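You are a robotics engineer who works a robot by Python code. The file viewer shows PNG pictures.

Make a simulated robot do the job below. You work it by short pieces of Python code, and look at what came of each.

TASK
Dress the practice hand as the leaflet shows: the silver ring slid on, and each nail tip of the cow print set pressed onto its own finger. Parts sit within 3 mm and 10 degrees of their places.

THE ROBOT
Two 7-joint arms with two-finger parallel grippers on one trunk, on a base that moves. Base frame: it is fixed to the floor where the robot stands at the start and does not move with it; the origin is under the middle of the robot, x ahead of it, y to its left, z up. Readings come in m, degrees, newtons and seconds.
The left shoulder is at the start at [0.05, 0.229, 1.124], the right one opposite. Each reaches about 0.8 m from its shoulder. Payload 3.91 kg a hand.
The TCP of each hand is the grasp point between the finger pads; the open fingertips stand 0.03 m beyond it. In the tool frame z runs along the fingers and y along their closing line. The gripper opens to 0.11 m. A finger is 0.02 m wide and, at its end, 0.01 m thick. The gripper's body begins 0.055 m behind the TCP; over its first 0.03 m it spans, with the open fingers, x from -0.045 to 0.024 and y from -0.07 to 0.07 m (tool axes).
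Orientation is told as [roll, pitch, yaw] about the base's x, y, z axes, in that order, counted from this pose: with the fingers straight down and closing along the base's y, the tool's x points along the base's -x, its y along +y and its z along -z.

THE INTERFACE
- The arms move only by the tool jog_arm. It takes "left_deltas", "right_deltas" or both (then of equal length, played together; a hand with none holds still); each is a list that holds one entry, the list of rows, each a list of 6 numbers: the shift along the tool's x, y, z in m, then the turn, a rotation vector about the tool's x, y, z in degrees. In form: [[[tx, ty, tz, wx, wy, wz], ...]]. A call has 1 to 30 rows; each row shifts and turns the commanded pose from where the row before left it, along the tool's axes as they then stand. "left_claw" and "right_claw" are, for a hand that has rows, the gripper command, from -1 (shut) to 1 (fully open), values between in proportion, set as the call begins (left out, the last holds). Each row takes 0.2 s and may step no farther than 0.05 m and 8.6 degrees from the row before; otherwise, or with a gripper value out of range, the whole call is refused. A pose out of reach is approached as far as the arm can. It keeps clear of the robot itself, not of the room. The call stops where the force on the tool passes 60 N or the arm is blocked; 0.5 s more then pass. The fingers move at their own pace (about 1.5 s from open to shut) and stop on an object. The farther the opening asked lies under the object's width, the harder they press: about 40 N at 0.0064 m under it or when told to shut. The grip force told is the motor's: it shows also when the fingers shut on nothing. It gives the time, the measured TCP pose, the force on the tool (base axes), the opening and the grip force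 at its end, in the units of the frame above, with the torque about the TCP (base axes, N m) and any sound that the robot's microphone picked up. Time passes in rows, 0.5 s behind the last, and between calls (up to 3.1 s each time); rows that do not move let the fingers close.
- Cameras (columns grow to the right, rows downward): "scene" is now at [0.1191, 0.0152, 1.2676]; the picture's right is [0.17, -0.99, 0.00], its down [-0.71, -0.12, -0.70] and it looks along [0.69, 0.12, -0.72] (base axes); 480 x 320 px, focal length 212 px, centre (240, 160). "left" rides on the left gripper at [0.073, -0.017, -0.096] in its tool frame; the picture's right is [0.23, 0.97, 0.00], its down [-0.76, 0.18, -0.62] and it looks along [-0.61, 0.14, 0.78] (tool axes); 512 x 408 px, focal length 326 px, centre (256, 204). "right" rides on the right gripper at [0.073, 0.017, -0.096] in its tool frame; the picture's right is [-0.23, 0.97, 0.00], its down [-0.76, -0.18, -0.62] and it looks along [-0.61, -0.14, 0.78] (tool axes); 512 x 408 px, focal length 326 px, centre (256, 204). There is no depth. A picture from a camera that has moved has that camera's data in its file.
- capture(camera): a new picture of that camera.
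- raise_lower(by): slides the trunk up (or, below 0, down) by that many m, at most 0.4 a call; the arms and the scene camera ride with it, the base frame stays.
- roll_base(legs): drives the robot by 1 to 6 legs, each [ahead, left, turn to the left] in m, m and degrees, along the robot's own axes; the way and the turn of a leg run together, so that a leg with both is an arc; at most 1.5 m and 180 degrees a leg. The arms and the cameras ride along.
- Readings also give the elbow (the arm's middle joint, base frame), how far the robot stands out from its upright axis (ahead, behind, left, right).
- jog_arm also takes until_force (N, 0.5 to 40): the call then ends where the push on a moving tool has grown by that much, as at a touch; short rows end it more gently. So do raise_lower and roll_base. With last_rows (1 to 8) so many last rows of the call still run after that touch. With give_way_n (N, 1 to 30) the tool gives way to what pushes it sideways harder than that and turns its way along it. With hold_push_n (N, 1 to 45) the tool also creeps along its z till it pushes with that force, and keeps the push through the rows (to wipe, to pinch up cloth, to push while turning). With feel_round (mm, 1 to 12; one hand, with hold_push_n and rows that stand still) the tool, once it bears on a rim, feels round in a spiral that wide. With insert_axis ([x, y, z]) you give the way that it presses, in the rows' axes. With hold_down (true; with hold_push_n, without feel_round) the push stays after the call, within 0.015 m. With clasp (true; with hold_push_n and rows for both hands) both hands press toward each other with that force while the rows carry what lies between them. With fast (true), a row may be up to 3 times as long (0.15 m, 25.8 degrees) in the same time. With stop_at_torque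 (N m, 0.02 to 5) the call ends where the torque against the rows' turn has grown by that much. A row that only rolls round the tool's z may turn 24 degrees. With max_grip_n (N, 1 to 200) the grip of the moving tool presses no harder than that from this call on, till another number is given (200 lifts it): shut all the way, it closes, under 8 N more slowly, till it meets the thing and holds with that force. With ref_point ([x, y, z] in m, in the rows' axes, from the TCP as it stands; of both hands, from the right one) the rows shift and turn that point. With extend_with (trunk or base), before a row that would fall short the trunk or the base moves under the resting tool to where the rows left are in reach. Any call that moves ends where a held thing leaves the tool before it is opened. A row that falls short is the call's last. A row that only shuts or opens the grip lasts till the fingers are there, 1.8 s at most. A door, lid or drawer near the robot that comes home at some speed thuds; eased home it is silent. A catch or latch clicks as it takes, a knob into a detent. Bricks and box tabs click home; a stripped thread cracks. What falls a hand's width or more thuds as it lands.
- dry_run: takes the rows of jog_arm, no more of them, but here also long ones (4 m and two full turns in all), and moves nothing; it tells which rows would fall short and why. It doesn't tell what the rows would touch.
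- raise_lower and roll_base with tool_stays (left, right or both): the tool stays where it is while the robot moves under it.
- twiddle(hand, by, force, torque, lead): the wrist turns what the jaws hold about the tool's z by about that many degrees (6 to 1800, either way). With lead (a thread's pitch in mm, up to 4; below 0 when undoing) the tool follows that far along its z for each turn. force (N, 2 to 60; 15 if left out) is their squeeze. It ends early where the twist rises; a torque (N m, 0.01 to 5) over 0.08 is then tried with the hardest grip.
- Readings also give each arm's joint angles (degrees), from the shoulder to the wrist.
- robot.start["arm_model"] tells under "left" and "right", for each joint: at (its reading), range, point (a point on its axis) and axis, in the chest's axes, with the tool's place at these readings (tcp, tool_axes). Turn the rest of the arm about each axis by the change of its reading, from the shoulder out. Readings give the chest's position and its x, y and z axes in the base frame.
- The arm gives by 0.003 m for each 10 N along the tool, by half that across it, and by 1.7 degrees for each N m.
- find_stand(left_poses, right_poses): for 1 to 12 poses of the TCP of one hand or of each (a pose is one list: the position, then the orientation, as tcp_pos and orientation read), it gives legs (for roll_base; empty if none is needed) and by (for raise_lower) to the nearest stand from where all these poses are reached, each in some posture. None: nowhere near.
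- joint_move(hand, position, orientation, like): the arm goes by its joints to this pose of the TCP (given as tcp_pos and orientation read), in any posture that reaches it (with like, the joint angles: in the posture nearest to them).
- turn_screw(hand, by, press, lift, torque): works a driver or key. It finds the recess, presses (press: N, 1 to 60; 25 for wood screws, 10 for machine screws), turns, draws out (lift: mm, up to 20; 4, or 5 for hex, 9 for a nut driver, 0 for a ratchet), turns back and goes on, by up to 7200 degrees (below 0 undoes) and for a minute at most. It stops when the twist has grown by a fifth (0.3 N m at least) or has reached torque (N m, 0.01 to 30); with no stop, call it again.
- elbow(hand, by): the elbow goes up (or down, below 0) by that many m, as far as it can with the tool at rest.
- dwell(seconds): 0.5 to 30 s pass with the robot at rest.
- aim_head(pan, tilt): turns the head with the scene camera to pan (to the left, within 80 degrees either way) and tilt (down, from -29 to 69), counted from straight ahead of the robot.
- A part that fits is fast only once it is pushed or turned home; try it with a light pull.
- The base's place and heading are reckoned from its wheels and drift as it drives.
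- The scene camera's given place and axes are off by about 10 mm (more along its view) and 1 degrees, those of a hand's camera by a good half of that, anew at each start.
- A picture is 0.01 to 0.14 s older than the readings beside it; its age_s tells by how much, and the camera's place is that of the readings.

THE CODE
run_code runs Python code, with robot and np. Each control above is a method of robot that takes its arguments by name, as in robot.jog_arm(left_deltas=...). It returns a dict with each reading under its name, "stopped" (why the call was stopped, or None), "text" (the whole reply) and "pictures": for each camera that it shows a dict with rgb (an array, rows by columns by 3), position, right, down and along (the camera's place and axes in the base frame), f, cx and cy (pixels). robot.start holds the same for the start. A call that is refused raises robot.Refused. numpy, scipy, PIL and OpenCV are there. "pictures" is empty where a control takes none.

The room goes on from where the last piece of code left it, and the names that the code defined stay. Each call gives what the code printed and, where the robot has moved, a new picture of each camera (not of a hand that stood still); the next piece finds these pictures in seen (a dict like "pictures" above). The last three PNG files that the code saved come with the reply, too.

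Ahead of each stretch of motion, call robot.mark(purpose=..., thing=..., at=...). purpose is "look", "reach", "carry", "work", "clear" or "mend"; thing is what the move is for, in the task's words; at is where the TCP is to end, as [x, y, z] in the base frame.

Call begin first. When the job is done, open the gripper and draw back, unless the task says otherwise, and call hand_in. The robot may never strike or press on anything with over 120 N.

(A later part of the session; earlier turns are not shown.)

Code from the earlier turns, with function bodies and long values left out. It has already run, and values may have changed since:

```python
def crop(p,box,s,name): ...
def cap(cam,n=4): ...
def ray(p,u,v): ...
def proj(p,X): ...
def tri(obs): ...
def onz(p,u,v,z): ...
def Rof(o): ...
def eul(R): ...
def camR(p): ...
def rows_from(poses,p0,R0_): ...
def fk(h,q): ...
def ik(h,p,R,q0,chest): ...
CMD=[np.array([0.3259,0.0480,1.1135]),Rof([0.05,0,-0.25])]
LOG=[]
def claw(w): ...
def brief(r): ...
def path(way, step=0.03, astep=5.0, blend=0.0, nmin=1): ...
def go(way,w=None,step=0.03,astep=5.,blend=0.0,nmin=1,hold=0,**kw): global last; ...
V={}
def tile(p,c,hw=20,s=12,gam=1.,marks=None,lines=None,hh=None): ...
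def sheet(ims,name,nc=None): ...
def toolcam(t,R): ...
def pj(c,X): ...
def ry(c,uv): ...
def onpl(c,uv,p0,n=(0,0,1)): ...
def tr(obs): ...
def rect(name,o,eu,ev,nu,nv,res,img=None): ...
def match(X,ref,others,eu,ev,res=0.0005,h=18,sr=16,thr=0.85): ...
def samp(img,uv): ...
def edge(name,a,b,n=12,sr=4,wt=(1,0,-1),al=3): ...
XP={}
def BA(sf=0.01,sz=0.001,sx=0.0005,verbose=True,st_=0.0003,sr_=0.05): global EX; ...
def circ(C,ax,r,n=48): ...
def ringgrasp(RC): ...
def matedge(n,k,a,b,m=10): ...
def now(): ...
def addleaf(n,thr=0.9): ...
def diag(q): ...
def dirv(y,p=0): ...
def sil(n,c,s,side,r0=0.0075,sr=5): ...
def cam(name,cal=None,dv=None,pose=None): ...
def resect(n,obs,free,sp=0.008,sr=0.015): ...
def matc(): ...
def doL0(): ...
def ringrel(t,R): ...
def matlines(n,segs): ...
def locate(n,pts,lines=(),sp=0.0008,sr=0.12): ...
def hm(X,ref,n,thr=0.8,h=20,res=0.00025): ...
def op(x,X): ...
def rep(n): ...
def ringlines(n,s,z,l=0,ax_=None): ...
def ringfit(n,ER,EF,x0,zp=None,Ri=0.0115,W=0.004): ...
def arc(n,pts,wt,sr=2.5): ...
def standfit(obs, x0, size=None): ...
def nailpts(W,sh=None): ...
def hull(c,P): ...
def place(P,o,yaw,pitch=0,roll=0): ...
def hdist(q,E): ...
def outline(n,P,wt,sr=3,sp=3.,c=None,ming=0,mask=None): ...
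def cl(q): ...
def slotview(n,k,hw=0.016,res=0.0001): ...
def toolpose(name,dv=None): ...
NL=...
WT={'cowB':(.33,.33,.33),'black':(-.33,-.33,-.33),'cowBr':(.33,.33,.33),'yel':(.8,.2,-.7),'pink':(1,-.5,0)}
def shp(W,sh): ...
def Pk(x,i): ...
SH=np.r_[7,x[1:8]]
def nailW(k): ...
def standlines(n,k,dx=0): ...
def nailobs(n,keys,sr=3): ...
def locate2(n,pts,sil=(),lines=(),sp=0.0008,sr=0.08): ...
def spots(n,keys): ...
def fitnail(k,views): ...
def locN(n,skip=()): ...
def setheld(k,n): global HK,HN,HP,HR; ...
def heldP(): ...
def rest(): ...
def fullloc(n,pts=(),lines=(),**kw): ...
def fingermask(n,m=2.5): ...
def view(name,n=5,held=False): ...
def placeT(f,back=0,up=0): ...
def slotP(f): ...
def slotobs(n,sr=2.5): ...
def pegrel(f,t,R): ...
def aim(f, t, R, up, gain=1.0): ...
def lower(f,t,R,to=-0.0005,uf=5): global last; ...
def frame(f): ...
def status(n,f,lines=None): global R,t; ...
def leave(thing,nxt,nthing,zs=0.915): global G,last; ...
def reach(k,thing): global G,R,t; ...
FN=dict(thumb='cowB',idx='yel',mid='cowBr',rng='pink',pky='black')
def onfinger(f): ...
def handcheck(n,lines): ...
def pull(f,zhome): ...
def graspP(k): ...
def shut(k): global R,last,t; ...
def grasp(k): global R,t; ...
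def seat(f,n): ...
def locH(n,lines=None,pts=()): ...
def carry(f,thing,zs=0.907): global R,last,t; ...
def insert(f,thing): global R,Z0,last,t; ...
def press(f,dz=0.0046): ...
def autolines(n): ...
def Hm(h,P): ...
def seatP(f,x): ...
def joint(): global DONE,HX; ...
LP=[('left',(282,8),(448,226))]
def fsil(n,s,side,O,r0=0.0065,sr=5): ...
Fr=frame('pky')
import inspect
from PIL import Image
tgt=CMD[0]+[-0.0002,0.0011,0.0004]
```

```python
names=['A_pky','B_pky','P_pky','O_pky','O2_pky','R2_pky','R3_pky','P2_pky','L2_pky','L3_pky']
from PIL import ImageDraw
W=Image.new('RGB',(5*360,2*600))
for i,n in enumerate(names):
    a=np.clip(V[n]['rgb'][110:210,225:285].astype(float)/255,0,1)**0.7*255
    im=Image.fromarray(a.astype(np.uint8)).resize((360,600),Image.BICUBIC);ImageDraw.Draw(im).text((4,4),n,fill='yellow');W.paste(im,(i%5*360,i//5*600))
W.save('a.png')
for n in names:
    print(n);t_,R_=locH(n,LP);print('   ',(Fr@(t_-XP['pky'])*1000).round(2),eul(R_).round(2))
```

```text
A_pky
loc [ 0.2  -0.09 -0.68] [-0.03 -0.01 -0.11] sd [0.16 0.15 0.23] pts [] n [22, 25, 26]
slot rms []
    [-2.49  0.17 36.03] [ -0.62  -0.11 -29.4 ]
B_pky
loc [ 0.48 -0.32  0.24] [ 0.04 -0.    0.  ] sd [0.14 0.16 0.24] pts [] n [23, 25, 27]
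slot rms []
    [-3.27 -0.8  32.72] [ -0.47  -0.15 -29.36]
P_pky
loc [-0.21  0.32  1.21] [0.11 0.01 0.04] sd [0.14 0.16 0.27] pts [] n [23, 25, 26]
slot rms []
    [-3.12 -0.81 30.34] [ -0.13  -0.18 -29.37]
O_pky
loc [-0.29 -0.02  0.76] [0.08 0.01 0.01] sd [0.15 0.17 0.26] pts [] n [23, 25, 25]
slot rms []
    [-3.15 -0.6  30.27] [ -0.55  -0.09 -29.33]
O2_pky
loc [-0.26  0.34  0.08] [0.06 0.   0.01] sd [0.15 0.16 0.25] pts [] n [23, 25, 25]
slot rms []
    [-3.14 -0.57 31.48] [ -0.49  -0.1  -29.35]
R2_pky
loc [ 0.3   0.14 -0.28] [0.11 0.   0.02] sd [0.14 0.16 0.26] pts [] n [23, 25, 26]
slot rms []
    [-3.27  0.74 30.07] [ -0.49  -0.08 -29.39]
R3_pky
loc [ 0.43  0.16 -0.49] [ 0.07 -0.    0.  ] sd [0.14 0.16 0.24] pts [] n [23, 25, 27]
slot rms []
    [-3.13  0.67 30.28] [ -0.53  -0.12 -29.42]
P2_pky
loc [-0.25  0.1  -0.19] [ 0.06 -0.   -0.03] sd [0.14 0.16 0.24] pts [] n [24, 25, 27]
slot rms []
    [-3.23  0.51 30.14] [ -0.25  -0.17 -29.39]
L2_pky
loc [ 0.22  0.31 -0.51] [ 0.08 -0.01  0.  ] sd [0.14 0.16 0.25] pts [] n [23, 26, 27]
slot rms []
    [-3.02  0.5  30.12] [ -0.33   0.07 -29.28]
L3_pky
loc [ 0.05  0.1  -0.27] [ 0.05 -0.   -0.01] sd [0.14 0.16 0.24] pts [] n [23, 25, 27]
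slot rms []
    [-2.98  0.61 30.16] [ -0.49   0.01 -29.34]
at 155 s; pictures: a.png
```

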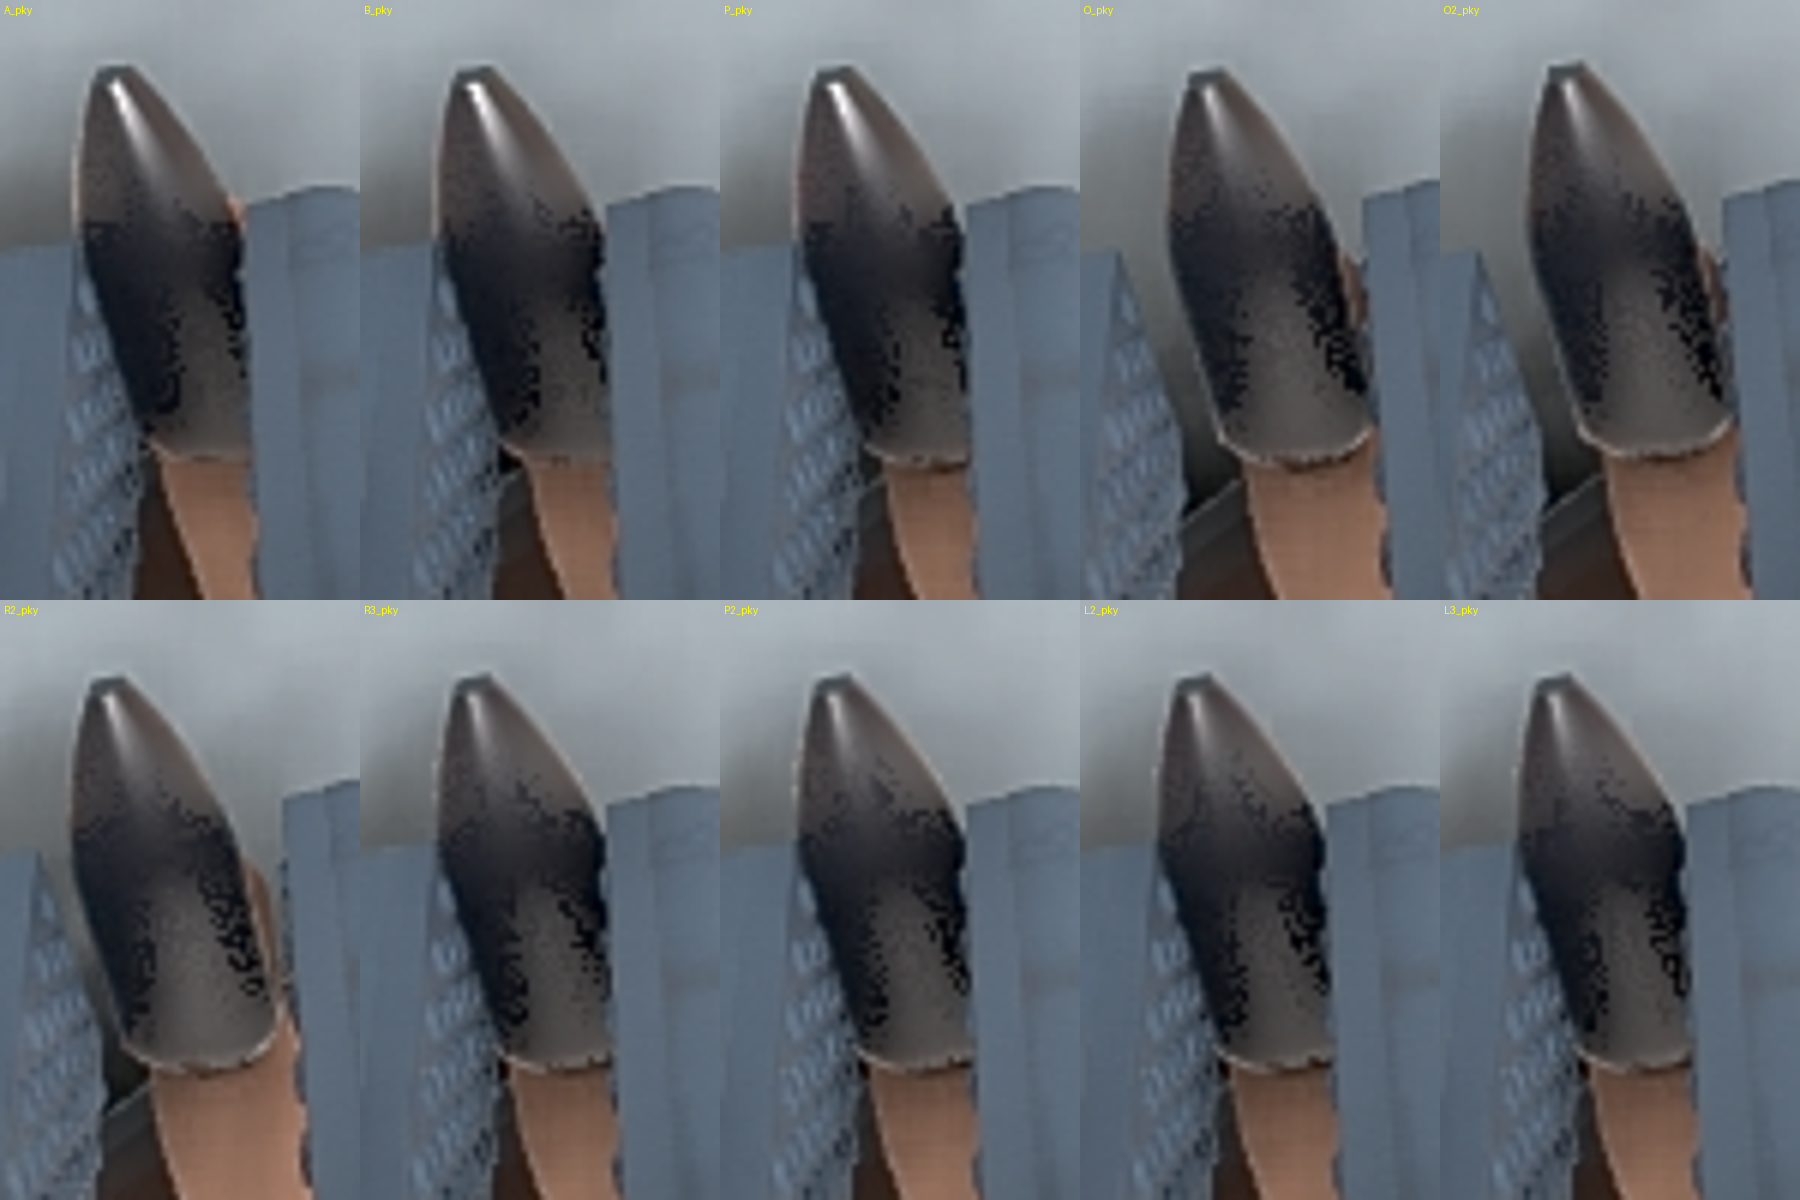

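```python
print([(k,round(V[k].get('open',0)*1000,1)) for k in V])
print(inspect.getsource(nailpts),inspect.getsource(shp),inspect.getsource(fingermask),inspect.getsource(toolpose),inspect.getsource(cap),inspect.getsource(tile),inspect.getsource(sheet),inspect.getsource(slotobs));print(NL,SH,HR,WT,FN)
rr=[robot.capture(camera='right') for i in range(4)]
for r in rr: print(r['time'],r['right_contact_force'],r['right_ft_torque'],r.get('heard'))
```

```text
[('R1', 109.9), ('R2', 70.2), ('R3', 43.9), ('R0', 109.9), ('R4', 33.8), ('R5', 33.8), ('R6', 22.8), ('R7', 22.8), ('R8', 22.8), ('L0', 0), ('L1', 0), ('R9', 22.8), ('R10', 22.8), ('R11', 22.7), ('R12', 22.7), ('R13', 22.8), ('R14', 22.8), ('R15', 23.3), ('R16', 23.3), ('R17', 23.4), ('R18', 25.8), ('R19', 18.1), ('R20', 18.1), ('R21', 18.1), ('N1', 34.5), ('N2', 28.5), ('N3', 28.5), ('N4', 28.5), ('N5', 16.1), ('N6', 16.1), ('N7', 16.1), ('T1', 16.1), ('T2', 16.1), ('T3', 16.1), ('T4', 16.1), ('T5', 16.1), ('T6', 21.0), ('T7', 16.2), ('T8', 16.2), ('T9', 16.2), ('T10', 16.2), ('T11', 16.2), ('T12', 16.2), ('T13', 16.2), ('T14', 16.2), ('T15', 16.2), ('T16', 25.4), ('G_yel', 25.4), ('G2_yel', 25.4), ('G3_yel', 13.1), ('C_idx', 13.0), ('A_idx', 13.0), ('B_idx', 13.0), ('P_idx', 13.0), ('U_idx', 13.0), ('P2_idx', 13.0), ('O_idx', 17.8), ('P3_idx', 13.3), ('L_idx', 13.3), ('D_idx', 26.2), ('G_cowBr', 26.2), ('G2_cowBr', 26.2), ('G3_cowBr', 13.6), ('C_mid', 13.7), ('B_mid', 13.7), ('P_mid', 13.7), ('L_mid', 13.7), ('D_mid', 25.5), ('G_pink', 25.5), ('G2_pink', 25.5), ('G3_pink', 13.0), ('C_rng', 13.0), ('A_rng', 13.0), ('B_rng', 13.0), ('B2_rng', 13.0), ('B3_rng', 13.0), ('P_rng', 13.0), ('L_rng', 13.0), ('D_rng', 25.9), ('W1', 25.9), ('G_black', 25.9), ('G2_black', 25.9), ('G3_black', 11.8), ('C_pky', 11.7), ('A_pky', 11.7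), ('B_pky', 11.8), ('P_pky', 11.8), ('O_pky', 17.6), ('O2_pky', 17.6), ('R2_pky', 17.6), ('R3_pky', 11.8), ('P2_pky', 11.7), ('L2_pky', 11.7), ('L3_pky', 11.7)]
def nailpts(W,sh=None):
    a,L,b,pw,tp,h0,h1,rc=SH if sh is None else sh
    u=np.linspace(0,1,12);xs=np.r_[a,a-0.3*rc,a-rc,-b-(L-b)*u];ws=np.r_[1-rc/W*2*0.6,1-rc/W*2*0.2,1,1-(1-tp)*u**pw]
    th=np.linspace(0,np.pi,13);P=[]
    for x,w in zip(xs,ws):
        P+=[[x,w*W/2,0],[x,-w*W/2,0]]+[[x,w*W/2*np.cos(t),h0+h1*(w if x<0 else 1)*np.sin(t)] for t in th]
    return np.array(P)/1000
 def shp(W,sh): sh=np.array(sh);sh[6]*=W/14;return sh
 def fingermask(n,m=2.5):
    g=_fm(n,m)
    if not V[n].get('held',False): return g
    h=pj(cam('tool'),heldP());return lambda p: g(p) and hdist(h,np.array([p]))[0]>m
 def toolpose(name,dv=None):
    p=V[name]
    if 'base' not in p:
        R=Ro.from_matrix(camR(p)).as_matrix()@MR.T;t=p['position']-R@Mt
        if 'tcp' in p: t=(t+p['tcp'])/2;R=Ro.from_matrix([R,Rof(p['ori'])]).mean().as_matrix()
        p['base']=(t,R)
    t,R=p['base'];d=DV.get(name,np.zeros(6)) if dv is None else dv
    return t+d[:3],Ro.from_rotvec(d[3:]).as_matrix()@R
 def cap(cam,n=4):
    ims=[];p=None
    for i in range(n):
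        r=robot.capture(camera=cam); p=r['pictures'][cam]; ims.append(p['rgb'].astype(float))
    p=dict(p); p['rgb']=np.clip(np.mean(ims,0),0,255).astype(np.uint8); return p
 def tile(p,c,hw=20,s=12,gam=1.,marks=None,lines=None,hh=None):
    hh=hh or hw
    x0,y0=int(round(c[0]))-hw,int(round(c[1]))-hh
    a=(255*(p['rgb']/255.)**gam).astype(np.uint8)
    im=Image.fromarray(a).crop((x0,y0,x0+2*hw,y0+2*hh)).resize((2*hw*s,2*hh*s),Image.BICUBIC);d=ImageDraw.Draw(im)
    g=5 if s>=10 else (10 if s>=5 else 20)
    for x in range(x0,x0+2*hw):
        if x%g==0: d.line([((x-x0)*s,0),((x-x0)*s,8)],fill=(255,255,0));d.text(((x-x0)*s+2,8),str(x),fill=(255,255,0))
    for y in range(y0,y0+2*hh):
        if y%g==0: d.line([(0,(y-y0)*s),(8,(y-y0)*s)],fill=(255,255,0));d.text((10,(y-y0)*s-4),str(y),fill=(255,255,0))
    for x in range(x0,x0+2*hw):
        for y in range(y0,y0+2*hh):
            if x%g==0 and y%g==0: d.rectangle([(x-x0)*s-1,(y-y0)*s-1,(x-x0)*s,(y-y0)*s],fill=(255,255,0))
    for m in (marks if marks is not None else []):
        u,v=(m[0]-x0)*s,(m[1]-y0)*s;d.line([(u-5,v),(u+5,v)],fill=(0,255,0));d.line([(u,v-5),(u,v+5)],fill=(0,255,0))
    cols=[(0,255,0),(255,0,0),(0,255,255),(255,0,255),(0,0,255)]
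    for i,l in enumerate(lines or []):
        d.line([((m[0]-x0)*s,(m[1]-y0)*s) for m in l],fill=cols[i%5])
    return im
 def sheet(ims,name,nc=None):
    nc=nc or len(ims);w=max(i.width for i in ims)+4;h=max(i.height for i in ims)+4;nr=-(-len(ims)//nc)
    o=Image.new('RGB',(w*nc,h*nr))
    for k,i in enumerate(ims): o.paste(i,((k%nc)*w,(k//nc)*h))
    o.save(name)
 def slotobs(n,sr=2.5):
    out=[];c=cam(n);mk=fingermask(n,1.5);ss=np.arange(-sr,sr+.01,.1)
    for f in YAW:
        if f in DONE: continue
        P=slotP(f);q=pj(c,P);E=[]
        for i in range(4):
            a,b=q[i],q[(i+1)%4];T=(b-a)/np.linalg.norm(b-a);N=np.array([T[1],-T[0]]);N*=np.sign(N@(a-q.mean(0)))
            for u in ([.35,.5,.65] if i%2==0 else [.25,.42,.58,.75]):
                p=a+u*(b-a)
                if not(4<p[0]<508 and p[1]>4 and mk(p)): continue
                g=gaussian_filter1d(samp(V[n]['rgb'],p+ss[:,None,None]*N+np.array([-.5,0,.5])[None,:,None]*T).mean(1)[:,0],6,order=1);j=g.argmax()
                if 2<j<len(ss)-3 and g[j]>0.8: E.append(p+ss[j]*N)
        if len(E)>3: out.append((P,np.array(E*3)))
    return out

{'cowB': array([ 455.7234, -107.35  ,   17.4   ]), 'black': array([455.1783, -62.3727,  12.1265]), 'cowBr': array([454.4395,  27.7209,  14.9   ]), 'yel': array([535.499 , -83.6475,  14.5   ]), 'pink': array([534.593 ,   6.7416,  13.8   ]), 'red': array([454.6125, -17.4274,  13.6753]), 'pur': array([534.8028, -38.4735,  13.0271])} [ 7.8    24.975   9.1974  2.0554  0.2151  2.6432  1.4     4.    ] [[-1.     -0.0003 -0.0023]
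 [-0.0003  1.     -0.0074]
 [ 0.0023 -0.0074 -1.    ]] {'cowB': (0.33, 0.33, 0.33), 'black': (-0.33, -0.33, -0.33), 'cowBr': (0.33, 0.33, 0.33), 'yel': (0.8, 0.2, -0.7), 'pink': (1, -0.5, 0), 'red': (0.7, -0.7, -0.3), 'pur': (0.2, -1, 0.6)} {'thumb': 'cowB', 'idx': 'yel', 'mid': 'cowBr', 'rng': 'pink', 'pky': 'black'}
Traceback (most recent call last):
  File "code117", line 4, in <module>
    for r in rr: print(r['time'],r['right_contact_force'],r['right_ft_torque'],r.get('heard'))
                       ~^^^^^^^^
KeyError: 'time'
at 155 s; pictures: none, as the robot has not moved
```

```python
def strip(names,fn,nc=6,box=(220,105,295,225),s=4,g=0.7):
    w,h=(box[2]-box[0])*s,(box[3]-box[1])*s;nr=-(-len(names)//nc);W=Image.new('RGB',(nc*w,nr*h))
    for i,n in enumerate(names):
        a=np.clip(V[n]['rgb'][box[1]:box[3],box[0]:box[2]].astype(float)/255,0,1)**g*255
        im=Image.fromarray(a.astype(np.uint8)).resize((w,h),Image.BICUBIC);ImageDraw.Draw(im).text((4,4),n,fill='yellow');W.paste(im,(i%nc*w,i//nc*h))
    W.save(fn)
strip(['G_black','G2_black','G3_black','C_pky','O_pky','R2_pky'],'a.png',s=4)
strip(['B_idx','P2_idx','O_idx','P3_idx','B_mid','P_mid','B3_rng','P_rng','L_rng','P_pky','R3_pky','L3_pky'],'b.png')
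```

```text
at 155 s; pictures: a.png, b.png
```

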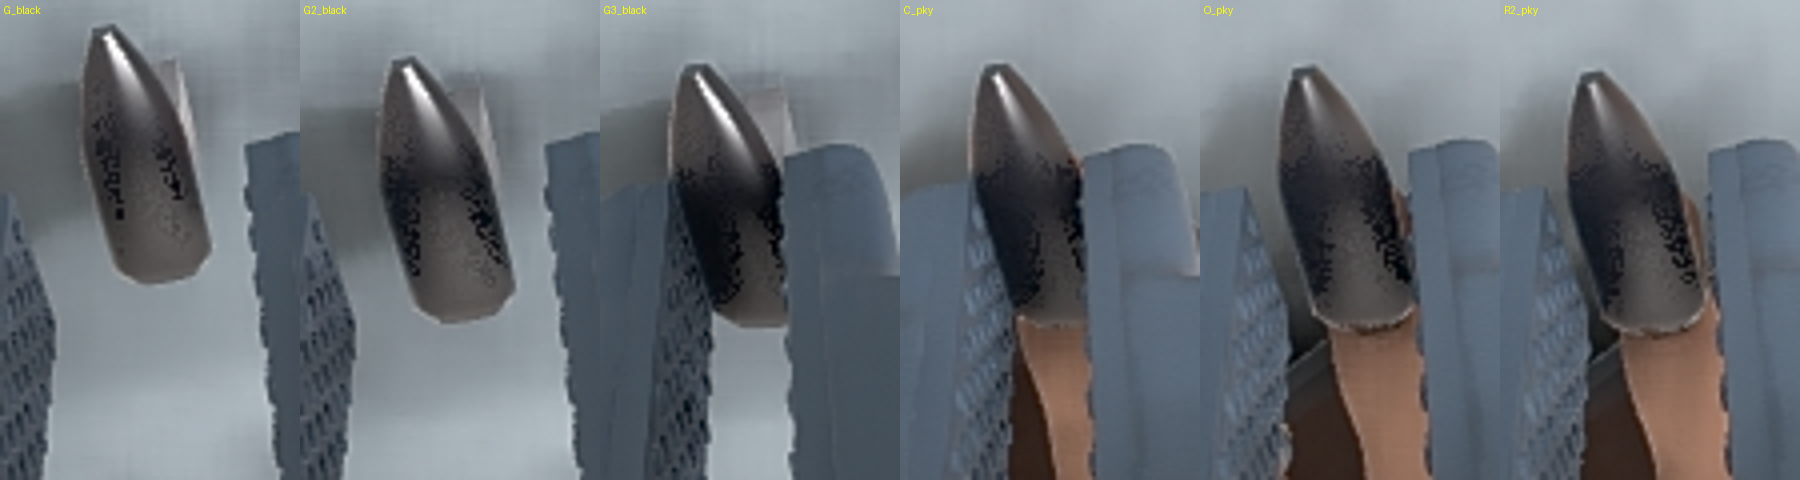

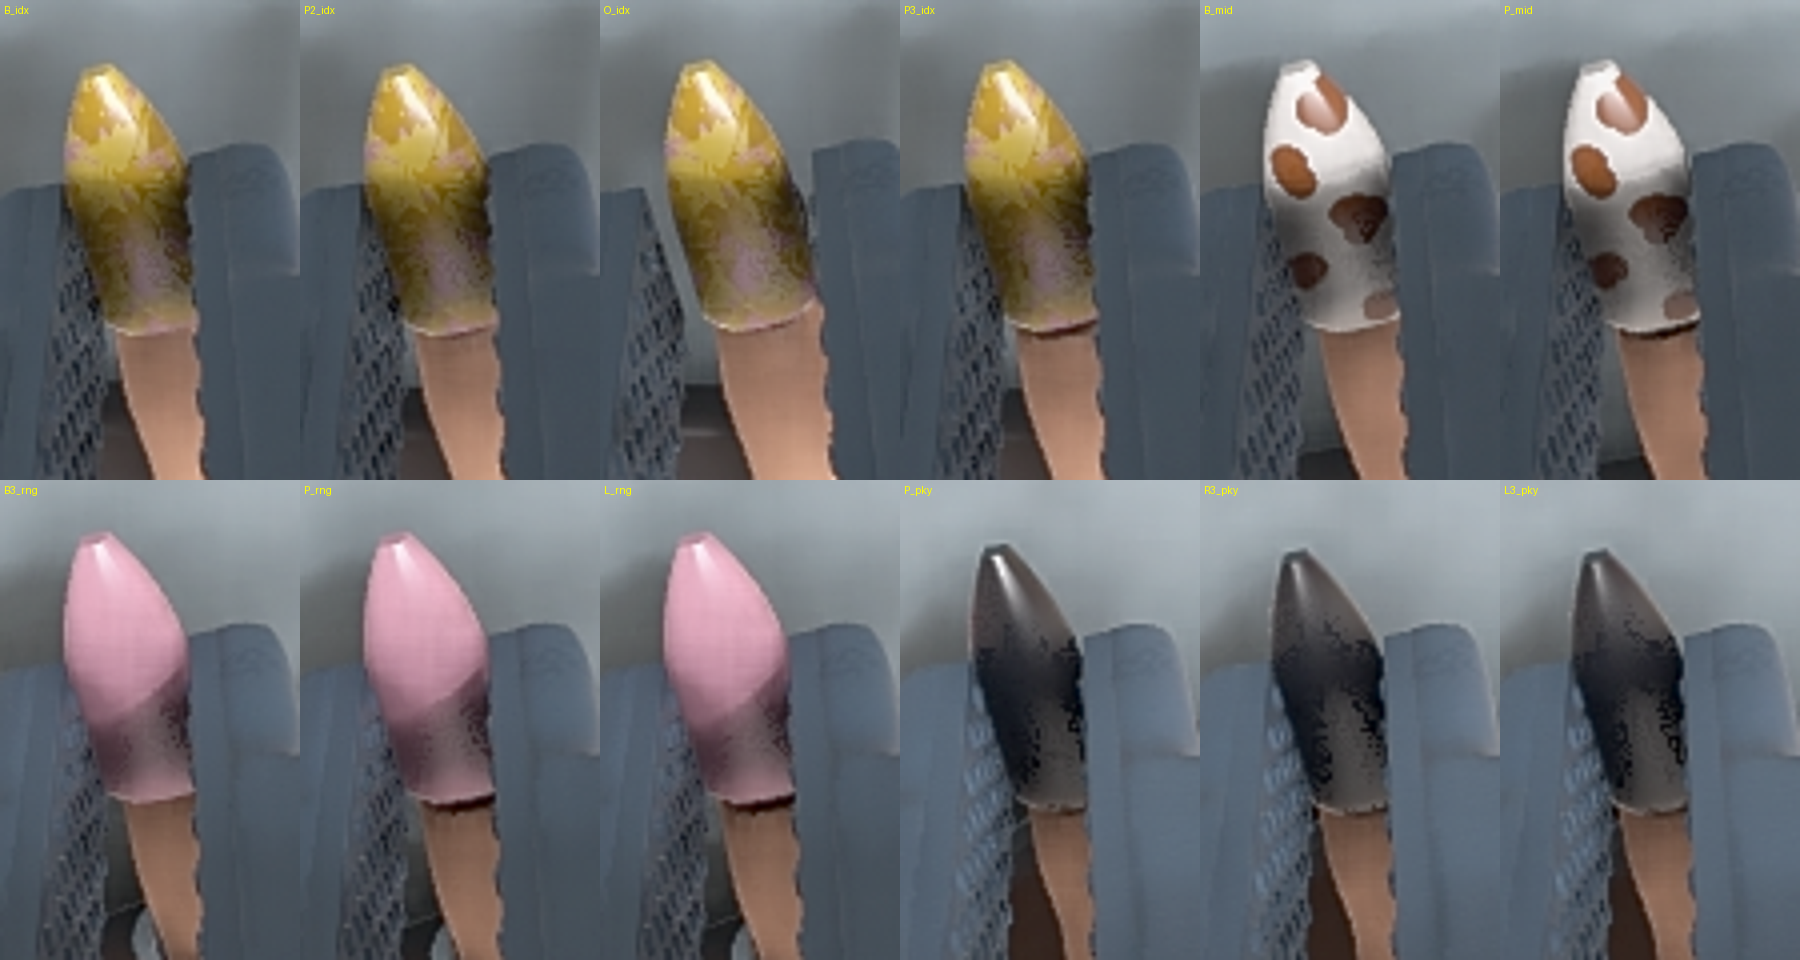

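```python
for f,ns in [('thumb',['T4','T5','T6','T7','T8','T9','T10','T11','T12','T13','T14','T15']),('idx',['B_idx','P_idx','U_idx','P2_idx','O_idx','P3_idx','L_idx']),('mid',['B_mid','P_mid','L_mid']),('rng',['B_rng','B2_rng','B3_rng','P_rng','L_rng']),('pky',['B_pky','P_pky','O_pky','O2_pky','R2_pky','R3_pky','P2_pky','L3_pky'])]:
    for n in ns:
        t_,R_=toolpose(n);print(n,(frame(f)@(t_-XP[f])*1000).round(2),'z',round(t_[2]*1000,2),'read',V[n]['tcp'][2],'cmd',V[n]['cmd'][0][2].round(4),'open',V[n]['open'])
# side-ish views of the little finger
ims=[]
for n in V:
    try:
        c=cam(n);q=pj(c,XP['pky']);d=np.linalg.norm(c['o']-XP['pky'])
        if 15<q[0]<497 and 15<q[1]<393 and d<0.26: print(n,q.round(0),round(d,3),(frame('pky')@(c['o']-XP['pky'])).round(3))
    except Exception as e: pass
```

```text
T4 [ 1.77 -0.56 31.87] z 888.88 read 0.8884 cmd 0.8831 open 0.0161
T5 [ 0.97 -0.43 32.04] z 889.05 read 0.8907 cmd 0.8897 open 0.0161
T6 [ 0.63 -1.18 32.07] z 889.09 read 0.8892 cmd 0.8897 open 0.021
T7 [-1.79 -0.5  32.34] z 889.36 read 0.8883 cmd 0.8899 open 0.0162
T8 [-1.84 -0.37 29.76] z 886.78 read 0.8856 cmd 0.8829 open 0.0162
T9 [-1.79 -0.39 29.7 ] z 886.72 read 0.8856 cmd 0.8789 open 0.0162
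T10 [-1.7  -0.55 29.75] z 886.76 read 0.8857 cmd 0.8888 open 0.0162
T11 [-1.56 -0.66 29.86] z 886.88 read 0.8857 cmd 0.8903 open 0.0162
T12 [-2.34 -0.72 35.79] z 892.81 read 0.8919 cmd 0.8933 open 0.0162
T13 [-1.58 -0.6  31.28] z 888.3 read 0.8876 cmd 0.8865 open 0.0162
T14 [-1.62 -0.57 29.84] z 886.86 read 0.8873 cmd 0.8789 open 0.0162
T15 [-1.5  -0.44 29.77] z 886.78 read 0.8873 cmd 0.8888 open 0.0162
B_idx [-2.22  0.37 32.07] z 888.7 read 0.8887 cmd 0.886 open 0.013
P_idx [-3.7   0.85 29.04] z 885.67 read 0.886 cmd 0.8775 open 0.013
U_idx [-2.28  0.4  30.47] z 887.1 read 0.8866 cmd 0.8863 open 0.013
P2_idx [-2.64  0.46 30.28] z 886.91 read 0.8864 cmd 0.8815 open 0.013
O_idx [-2.03  0.4  31.71] z 888.35 read 0.8883 cmd 0.8884 open 0.0178
P3_idx [-2.89  0.17 30.46] z 887.09 read 0.8878 cmd 0.8822 open 0.0133
L_idx [-2.34  0.31 30.63] z 887.27 read 0.888 cmd 0.8889 open 0.0133
B_mid [-1.92  0.49 32.78] z 889.53 read 0.8904 cmd 0.887 open 0.0137
P_mid [-3.03  0.44 30.15] z 886.9 read 0.8884 cmd 0.8824 open 0.0137
L_mid [-2.13  0.59 30.1 ] z 886.85 read 0.8885 cmd 0.8887 open 0.0137
B_rng [-0.07  0.4  33.16] z 890.05 read 0.8903 cmd 0.8889 open 0.013
B2_rng [-0.37  0.29 33.17] z 890.07 read 0.8903 cmd 0.8904 open 0.013
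B3_rng [-3.32  0.12 34.53] z 891.43 read 0.8915 cmd 0.8919 open 0.013
P_rng [-2.6   0.1  29.97] z 886.86 read 0.8871 cmd 0.8837 open 0.013
L_rng [-1.56  0.51 29.71] z 886.61 read 0.8872 cmd 0.89 open 0.013
B_pky [-3.27 -0.8  32.72] z 889.62 read 0.8897 cmd 0.8881 open 0.0118
P_pky [-3.12 -0.81 30.34] z 887.23 read 0.886 cmd 0.8803 open 0.0118
O_pky [-3.15 -0.6  30.27] z 887.16 read 0.8862 cmd 0.8881 open 0.0176
O2_pky [-3.14 -0.57 31.48] z 888.38 read 0.8892 cmd 0.8886 open 0.0176
R2_pky [-3.27  0.74 30.07] z 886.97 read 0.8874 cmd 0.8878 open 0.0176
R3_pky [-3.13  0.67 30.28] z 887.18 read 0.8878 cmd 0.8881 open 0.0118
P2_pky [-3.23  0.51 30.14] z 887.03 read 0.8877 cmd 0.8822 open 0.0117
L3_pky [-2.98  0.61 30.16] z 887.05 read 0.8878 cmd 0.8903 open 0.0117
R7 [403.  80.] 0.22 [-0.13  -0.122  0.128]
R8 [332. 218.] 0.225 [-0.2   -0.076  0.067]
R9 [335. 203.] 0.193 [-0.169 -0.068  0.065]
R10 [339. 163.] 0.145 [-0.119 -0.053  0.064]
R11 [337. 156.] 0.138 [-0.112 -0.049  0.064]
R12 [337. 156.] 0.138 [-0.112 -0.049  0.064]
R13 [337. 155.] 0.138 [-0.111 -0.049  0.065]
R14 [337. 156.] 0.137 [-0.112 -0.049  0.063]
R15 [337. 156.] 0.137 [-0.112 -0.049  0.063]
R16 [337. 156.] 0.138 [-0.112 -0.049  0.063]
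R17 [337. 158.] 0.141 [-0.115 -0.05   0.065]
R18 [337. 163.] 0.154 [-0.127 -0.054  0.069]
R19 [336. 155.] 0.145 [-0.118 -0.05   0.068]
R20 [334. 149.] 0.145 [-0.117 -0.05   0.07 ]
R21 [433.  95.] 0.244 [-0.056 -0.132  0.197]
T1 [497. 235.] 0.248 [ 0.072 -0.188  0.145]
T16 [493. 203.] 0.238 [ 0.075 -0.168  0.151]
C_idx [446. 207.] 0.209 [-0.043 -0.148  0.141]
A_idx [450. 207.] 0.206 [-0.042 -0.146  0.139]
B_idx [452. 211.] 0.205 [-0.042 -0.147  0.136]
P_idx [453. 217.] 0.203 [-0.044 -0.148  0.132]
U_idx [453. 214.] 0.203 [-0.042 -0.147  0.134]
P2_idx [452. 214.] 0.204 [-0.043 -0.148  0.134]
O_idx [452. 212.] 0.204 [-0.042 -0.147  0.136]
P3_idx [452. 214.] 0.204 [-0.042 -0.148  0.134]
L_idx [453. 214.] 0.204 [-0.042 -0.147  0.135]
D_idx [439. 197.] 0.216 [-0.043 -0.148  0.152]
C_mid [397. 196.] 0.192 [-0.08  -0.103  0.141]
B_mid [400. 202.] 0.189 [-0.08  -0.103  0.136]
P_mid [402. 207.] 0.188 [-0.082 -0.104  0.134]
L_mid [402. 206.] 0.187 [-0.081 -0.103  0.134]
D_mid [392. 190.] 0.2 [-0.082 -0.104  0.151]
C_rng [333. 184.] 0.175 [-0.096 -0.044  0.139]
A_rng [335. 181.] 0.174 [-0.094 -0.045  0.139]
B_rng [336. 183.] 0.171 [-0.093 -0.045  0.137]
B2_rng [336. 183.] 0.171 [-0.093 -0.045  0.137]
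B3_rng [336. 186.] 0.174 [-0.096 -0.046  0.138]
P_rng [338. 190.] 0.17 [-0.095 -0.046  0.133]
L_rng [337. 189.] 0.169 [-0.094 -0.045  0.133]
D_rng [331. 171.] 0.185 [-0.095 -0.045  0.152]
W1 [480. 115.] 0.224 [-0.053 -0.133  0.171]
C_pky [255. 160.] 0.163 [-0.081  0.021  0.139]
A_pky [258. 162.] 0.163 [-0.082  0.02   0.139]
B_pky [260. 166.] 0.161 [-0.083  0.019  0.136]
P_pky [260. 168.] 0.159 [-0.083  0.018  0.134]
O_pky [260. 169.] 0.159 [-0.083  0.019  0.134]
O2_pky [260. 167.] 0.16 [-0.083  0.019  0.135]
R2_pky [257. 170.] 0.159 [-0.083  0.021  0.133]
R3_pky [257. 169.] 0.159 [-0.083  0.021  0.134]
P2_pky [257. 169.] 0.159 [-0.083  0.02   0.134]
L2_pky [257. 169.] 0.159 [-0.083  0.02   0.134]
L3_pky [257. 169.] 0.159 [-0.083  0.02   0.134]
at 155 s; pictures: none, as the robot has not moved
```

```python
ims=[]
for n,f in [('U_idx','mid'),('L_mid','rng'),('L_rng','pky'),('R11','mid'),('R11','pky'),('R20','rng')]:
    ims.append(tile(V[n],pj(cam(n),XP[f]),30,9,0.8))
sheet(ims,'a.png',3)
ims=[tile(V[n],(259,186),20,11,0.7,hh=14) for n in ['O_idx','L_idx','L_mid','L_rng','B_pky','P_pky','O_pky','O2_pky','R2_pky','R3_pky','P2_pky','L3_pky']]
sheet(ims,'b.png',4)
ims=[tile(V[n],pj(cam(n),XP[f]),40,6,0.8) for n,f in [('D_idx','idx'),('D_mid','mid'),('D_rng','rng'),('T16','thumb'),('O_idx','idx'),('R2_pky','pky')]]
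sheet(ims,'c.png',3)
```

```text
at 155 s; pictures: a.png, b.png, c.png
```

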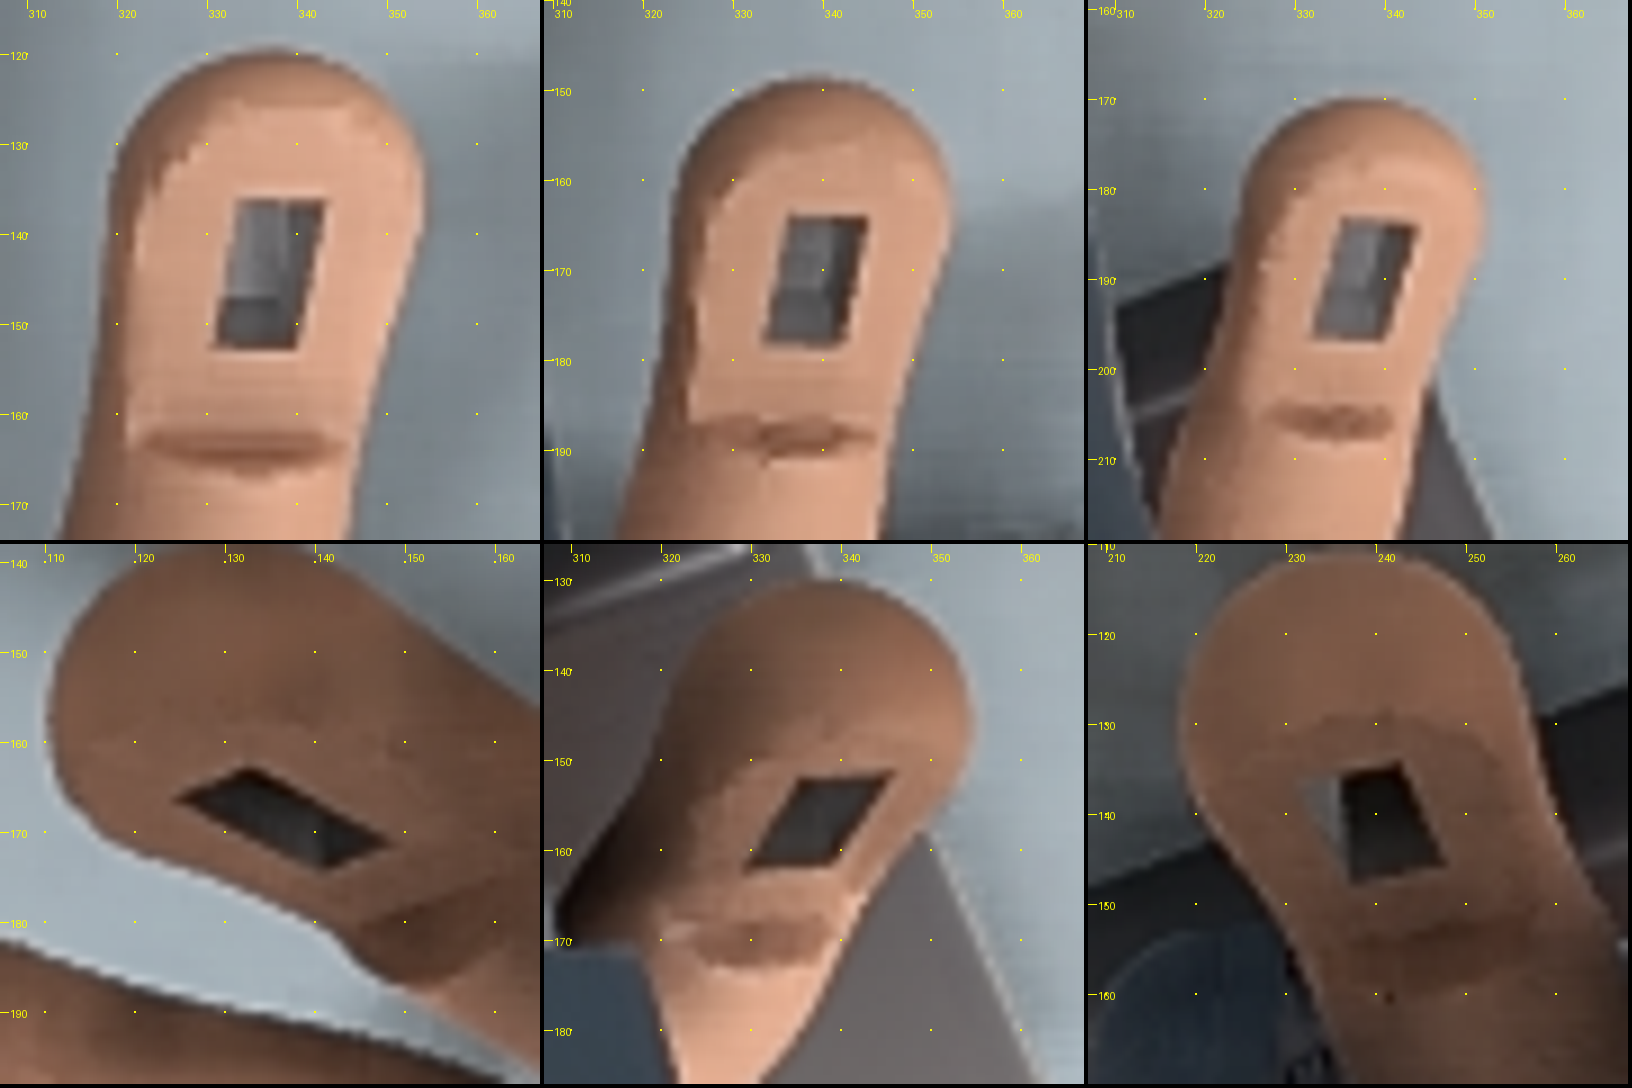

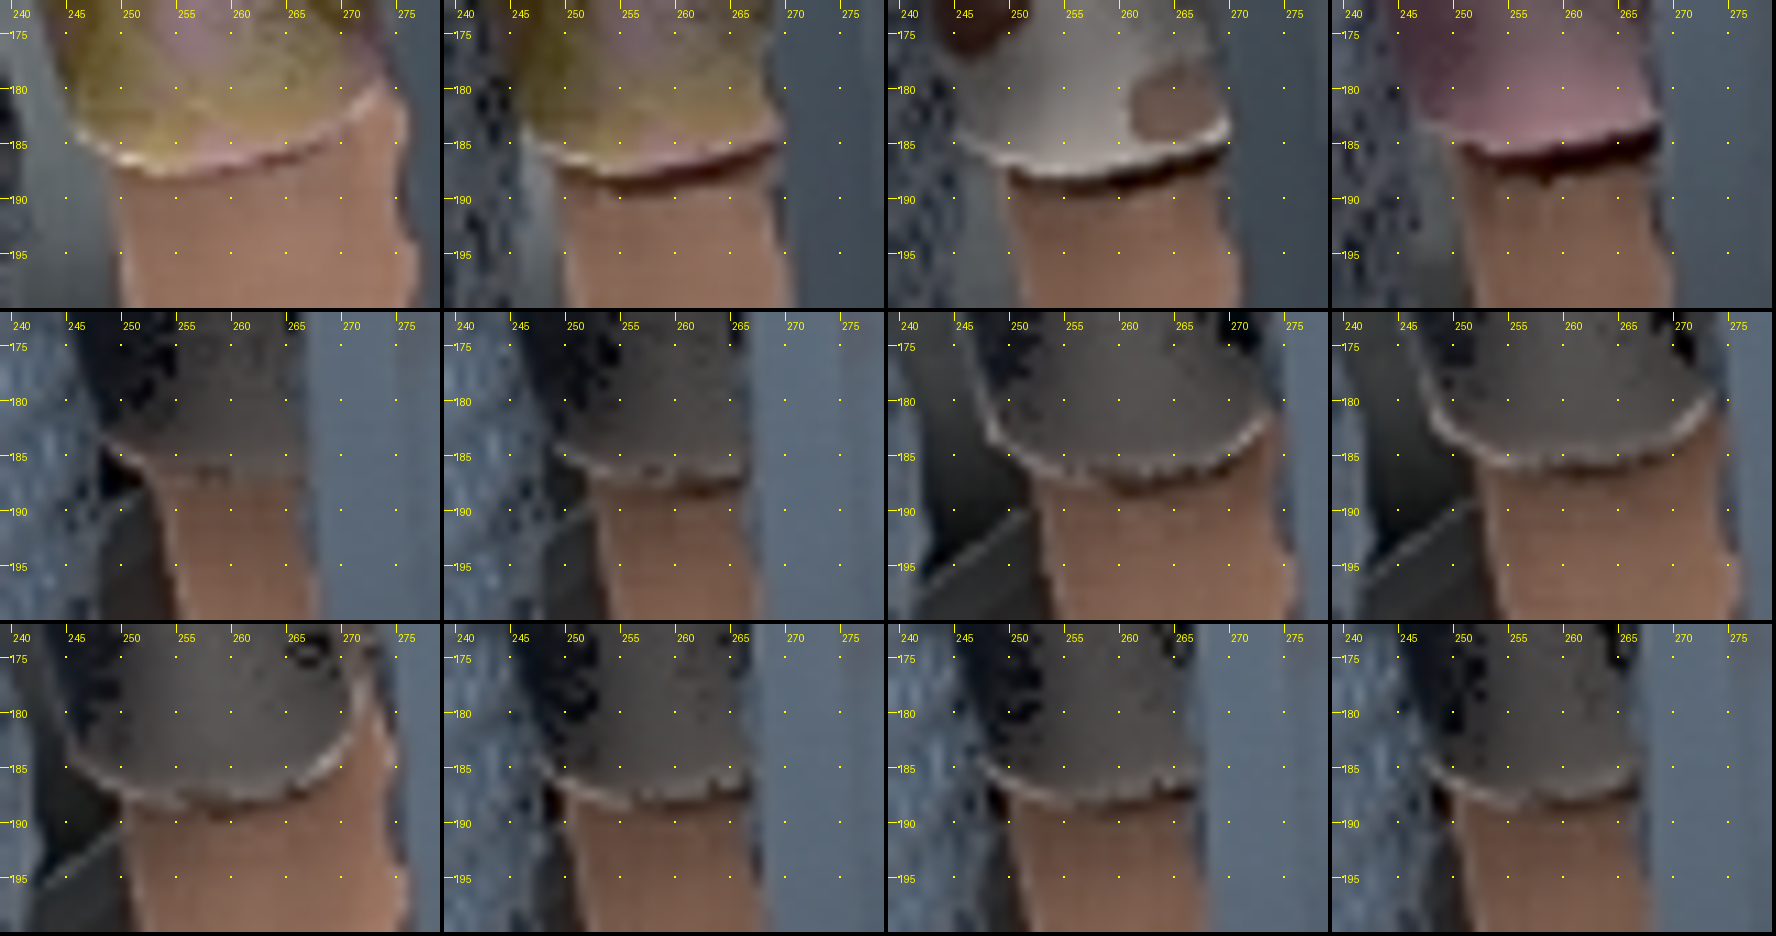

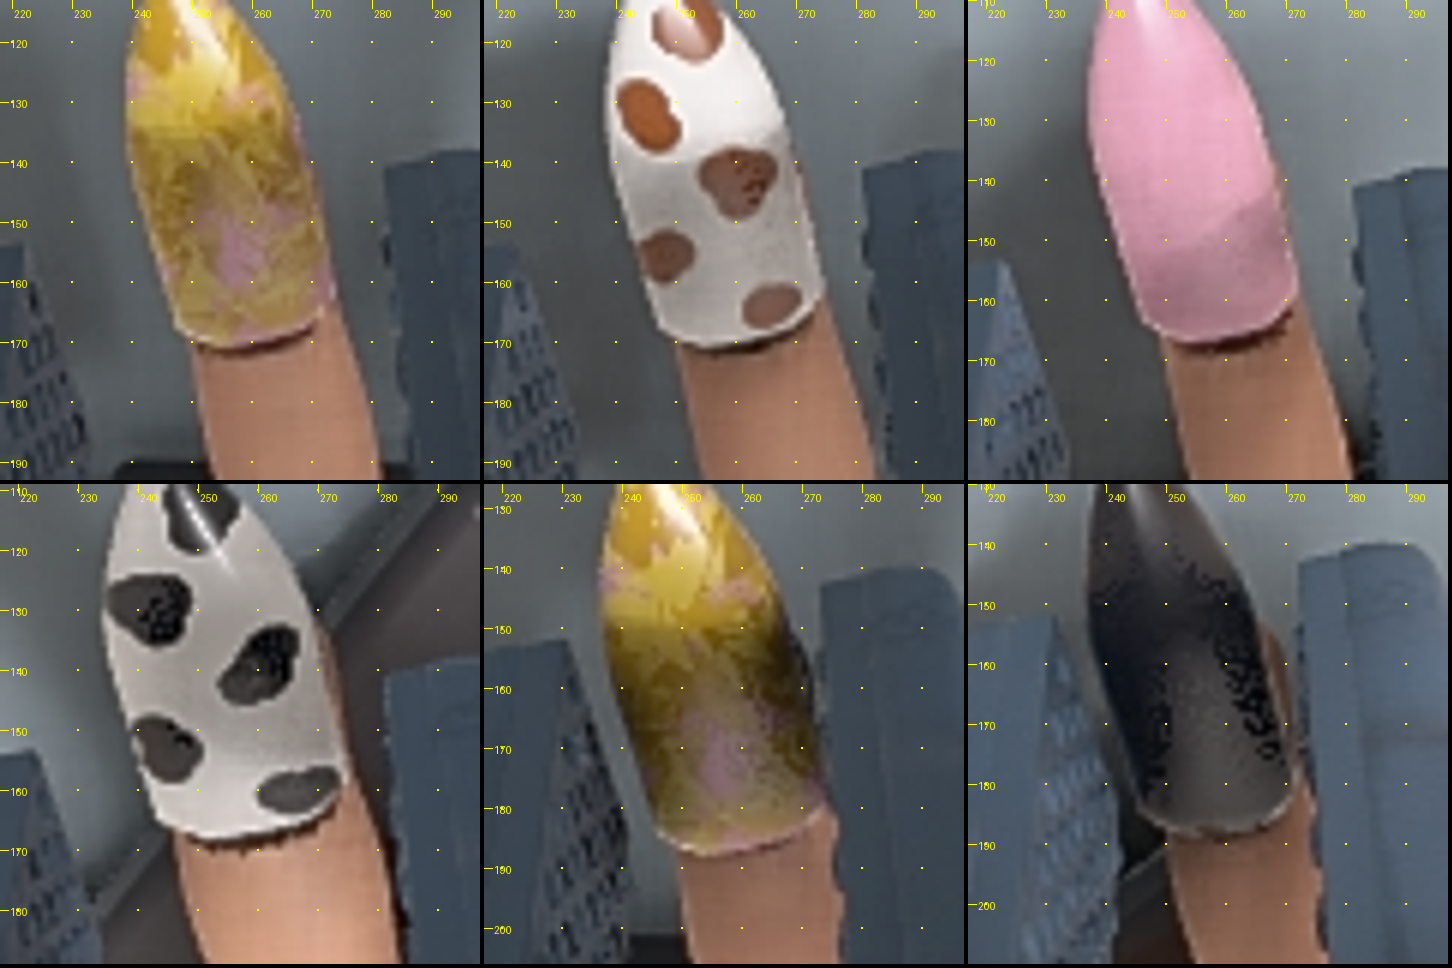

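```python
c0,Rc=CMD[0].copy(),CMD[1].copy()
top=np.r_[(np.array([0.4892,0.2463,0])+0.0008*Fr[0])[:2],0.8965]
robot.mark(purpose='reach',thing='black nail tip',at=top.tolist())
ps=[(c0+[0,0,-0.0008],Rc)]*3+[(c0+[0,0,0.001],Rc),((c0+top)/2+[0,0,0.0015],Rc),(top,Rc)]
last=robot.jog_arm(right_deltas=[rows_from(ps,*CMD)],right_claw=claw(0.0165));brief(last);CMD[0]=top;LOG.append((top.copy(),Rc,last))
view('U_pky');t,R=locH('U_pky',LP);print((Fr@(t-XP['pky'])*1000).round(2))
sheet([tile(V['U_pky'],(250,155),60,7,0.7,lines=[cl(hull(cam('U_pky'),onfinger('pky')))]),tile(V['U_pky'],(250,155),60,7,0.7)],'a.png')
```

```text
t 157.4 stop None | tcp [0.4887, 0.2459, 0.8949] [-0.5, 0.0, -29.4] F [1.0, -0.1, 0.7] T [0.01, 0.0, 0.01] open 0.0165 gf 0.1
    {"right joints allow a turn about the tool's z of": [250.0, -100.0]}
loc [ 0.92  0.57 -0.37] [ 0.06 -0.01 -0.  ] sd [0.16 0.16 0.24] pts [] n [22, 25, 26]
slot rms []
[-2.23 -0.4  38.46]
at 157 s; pictures: scene, right, a.png
```

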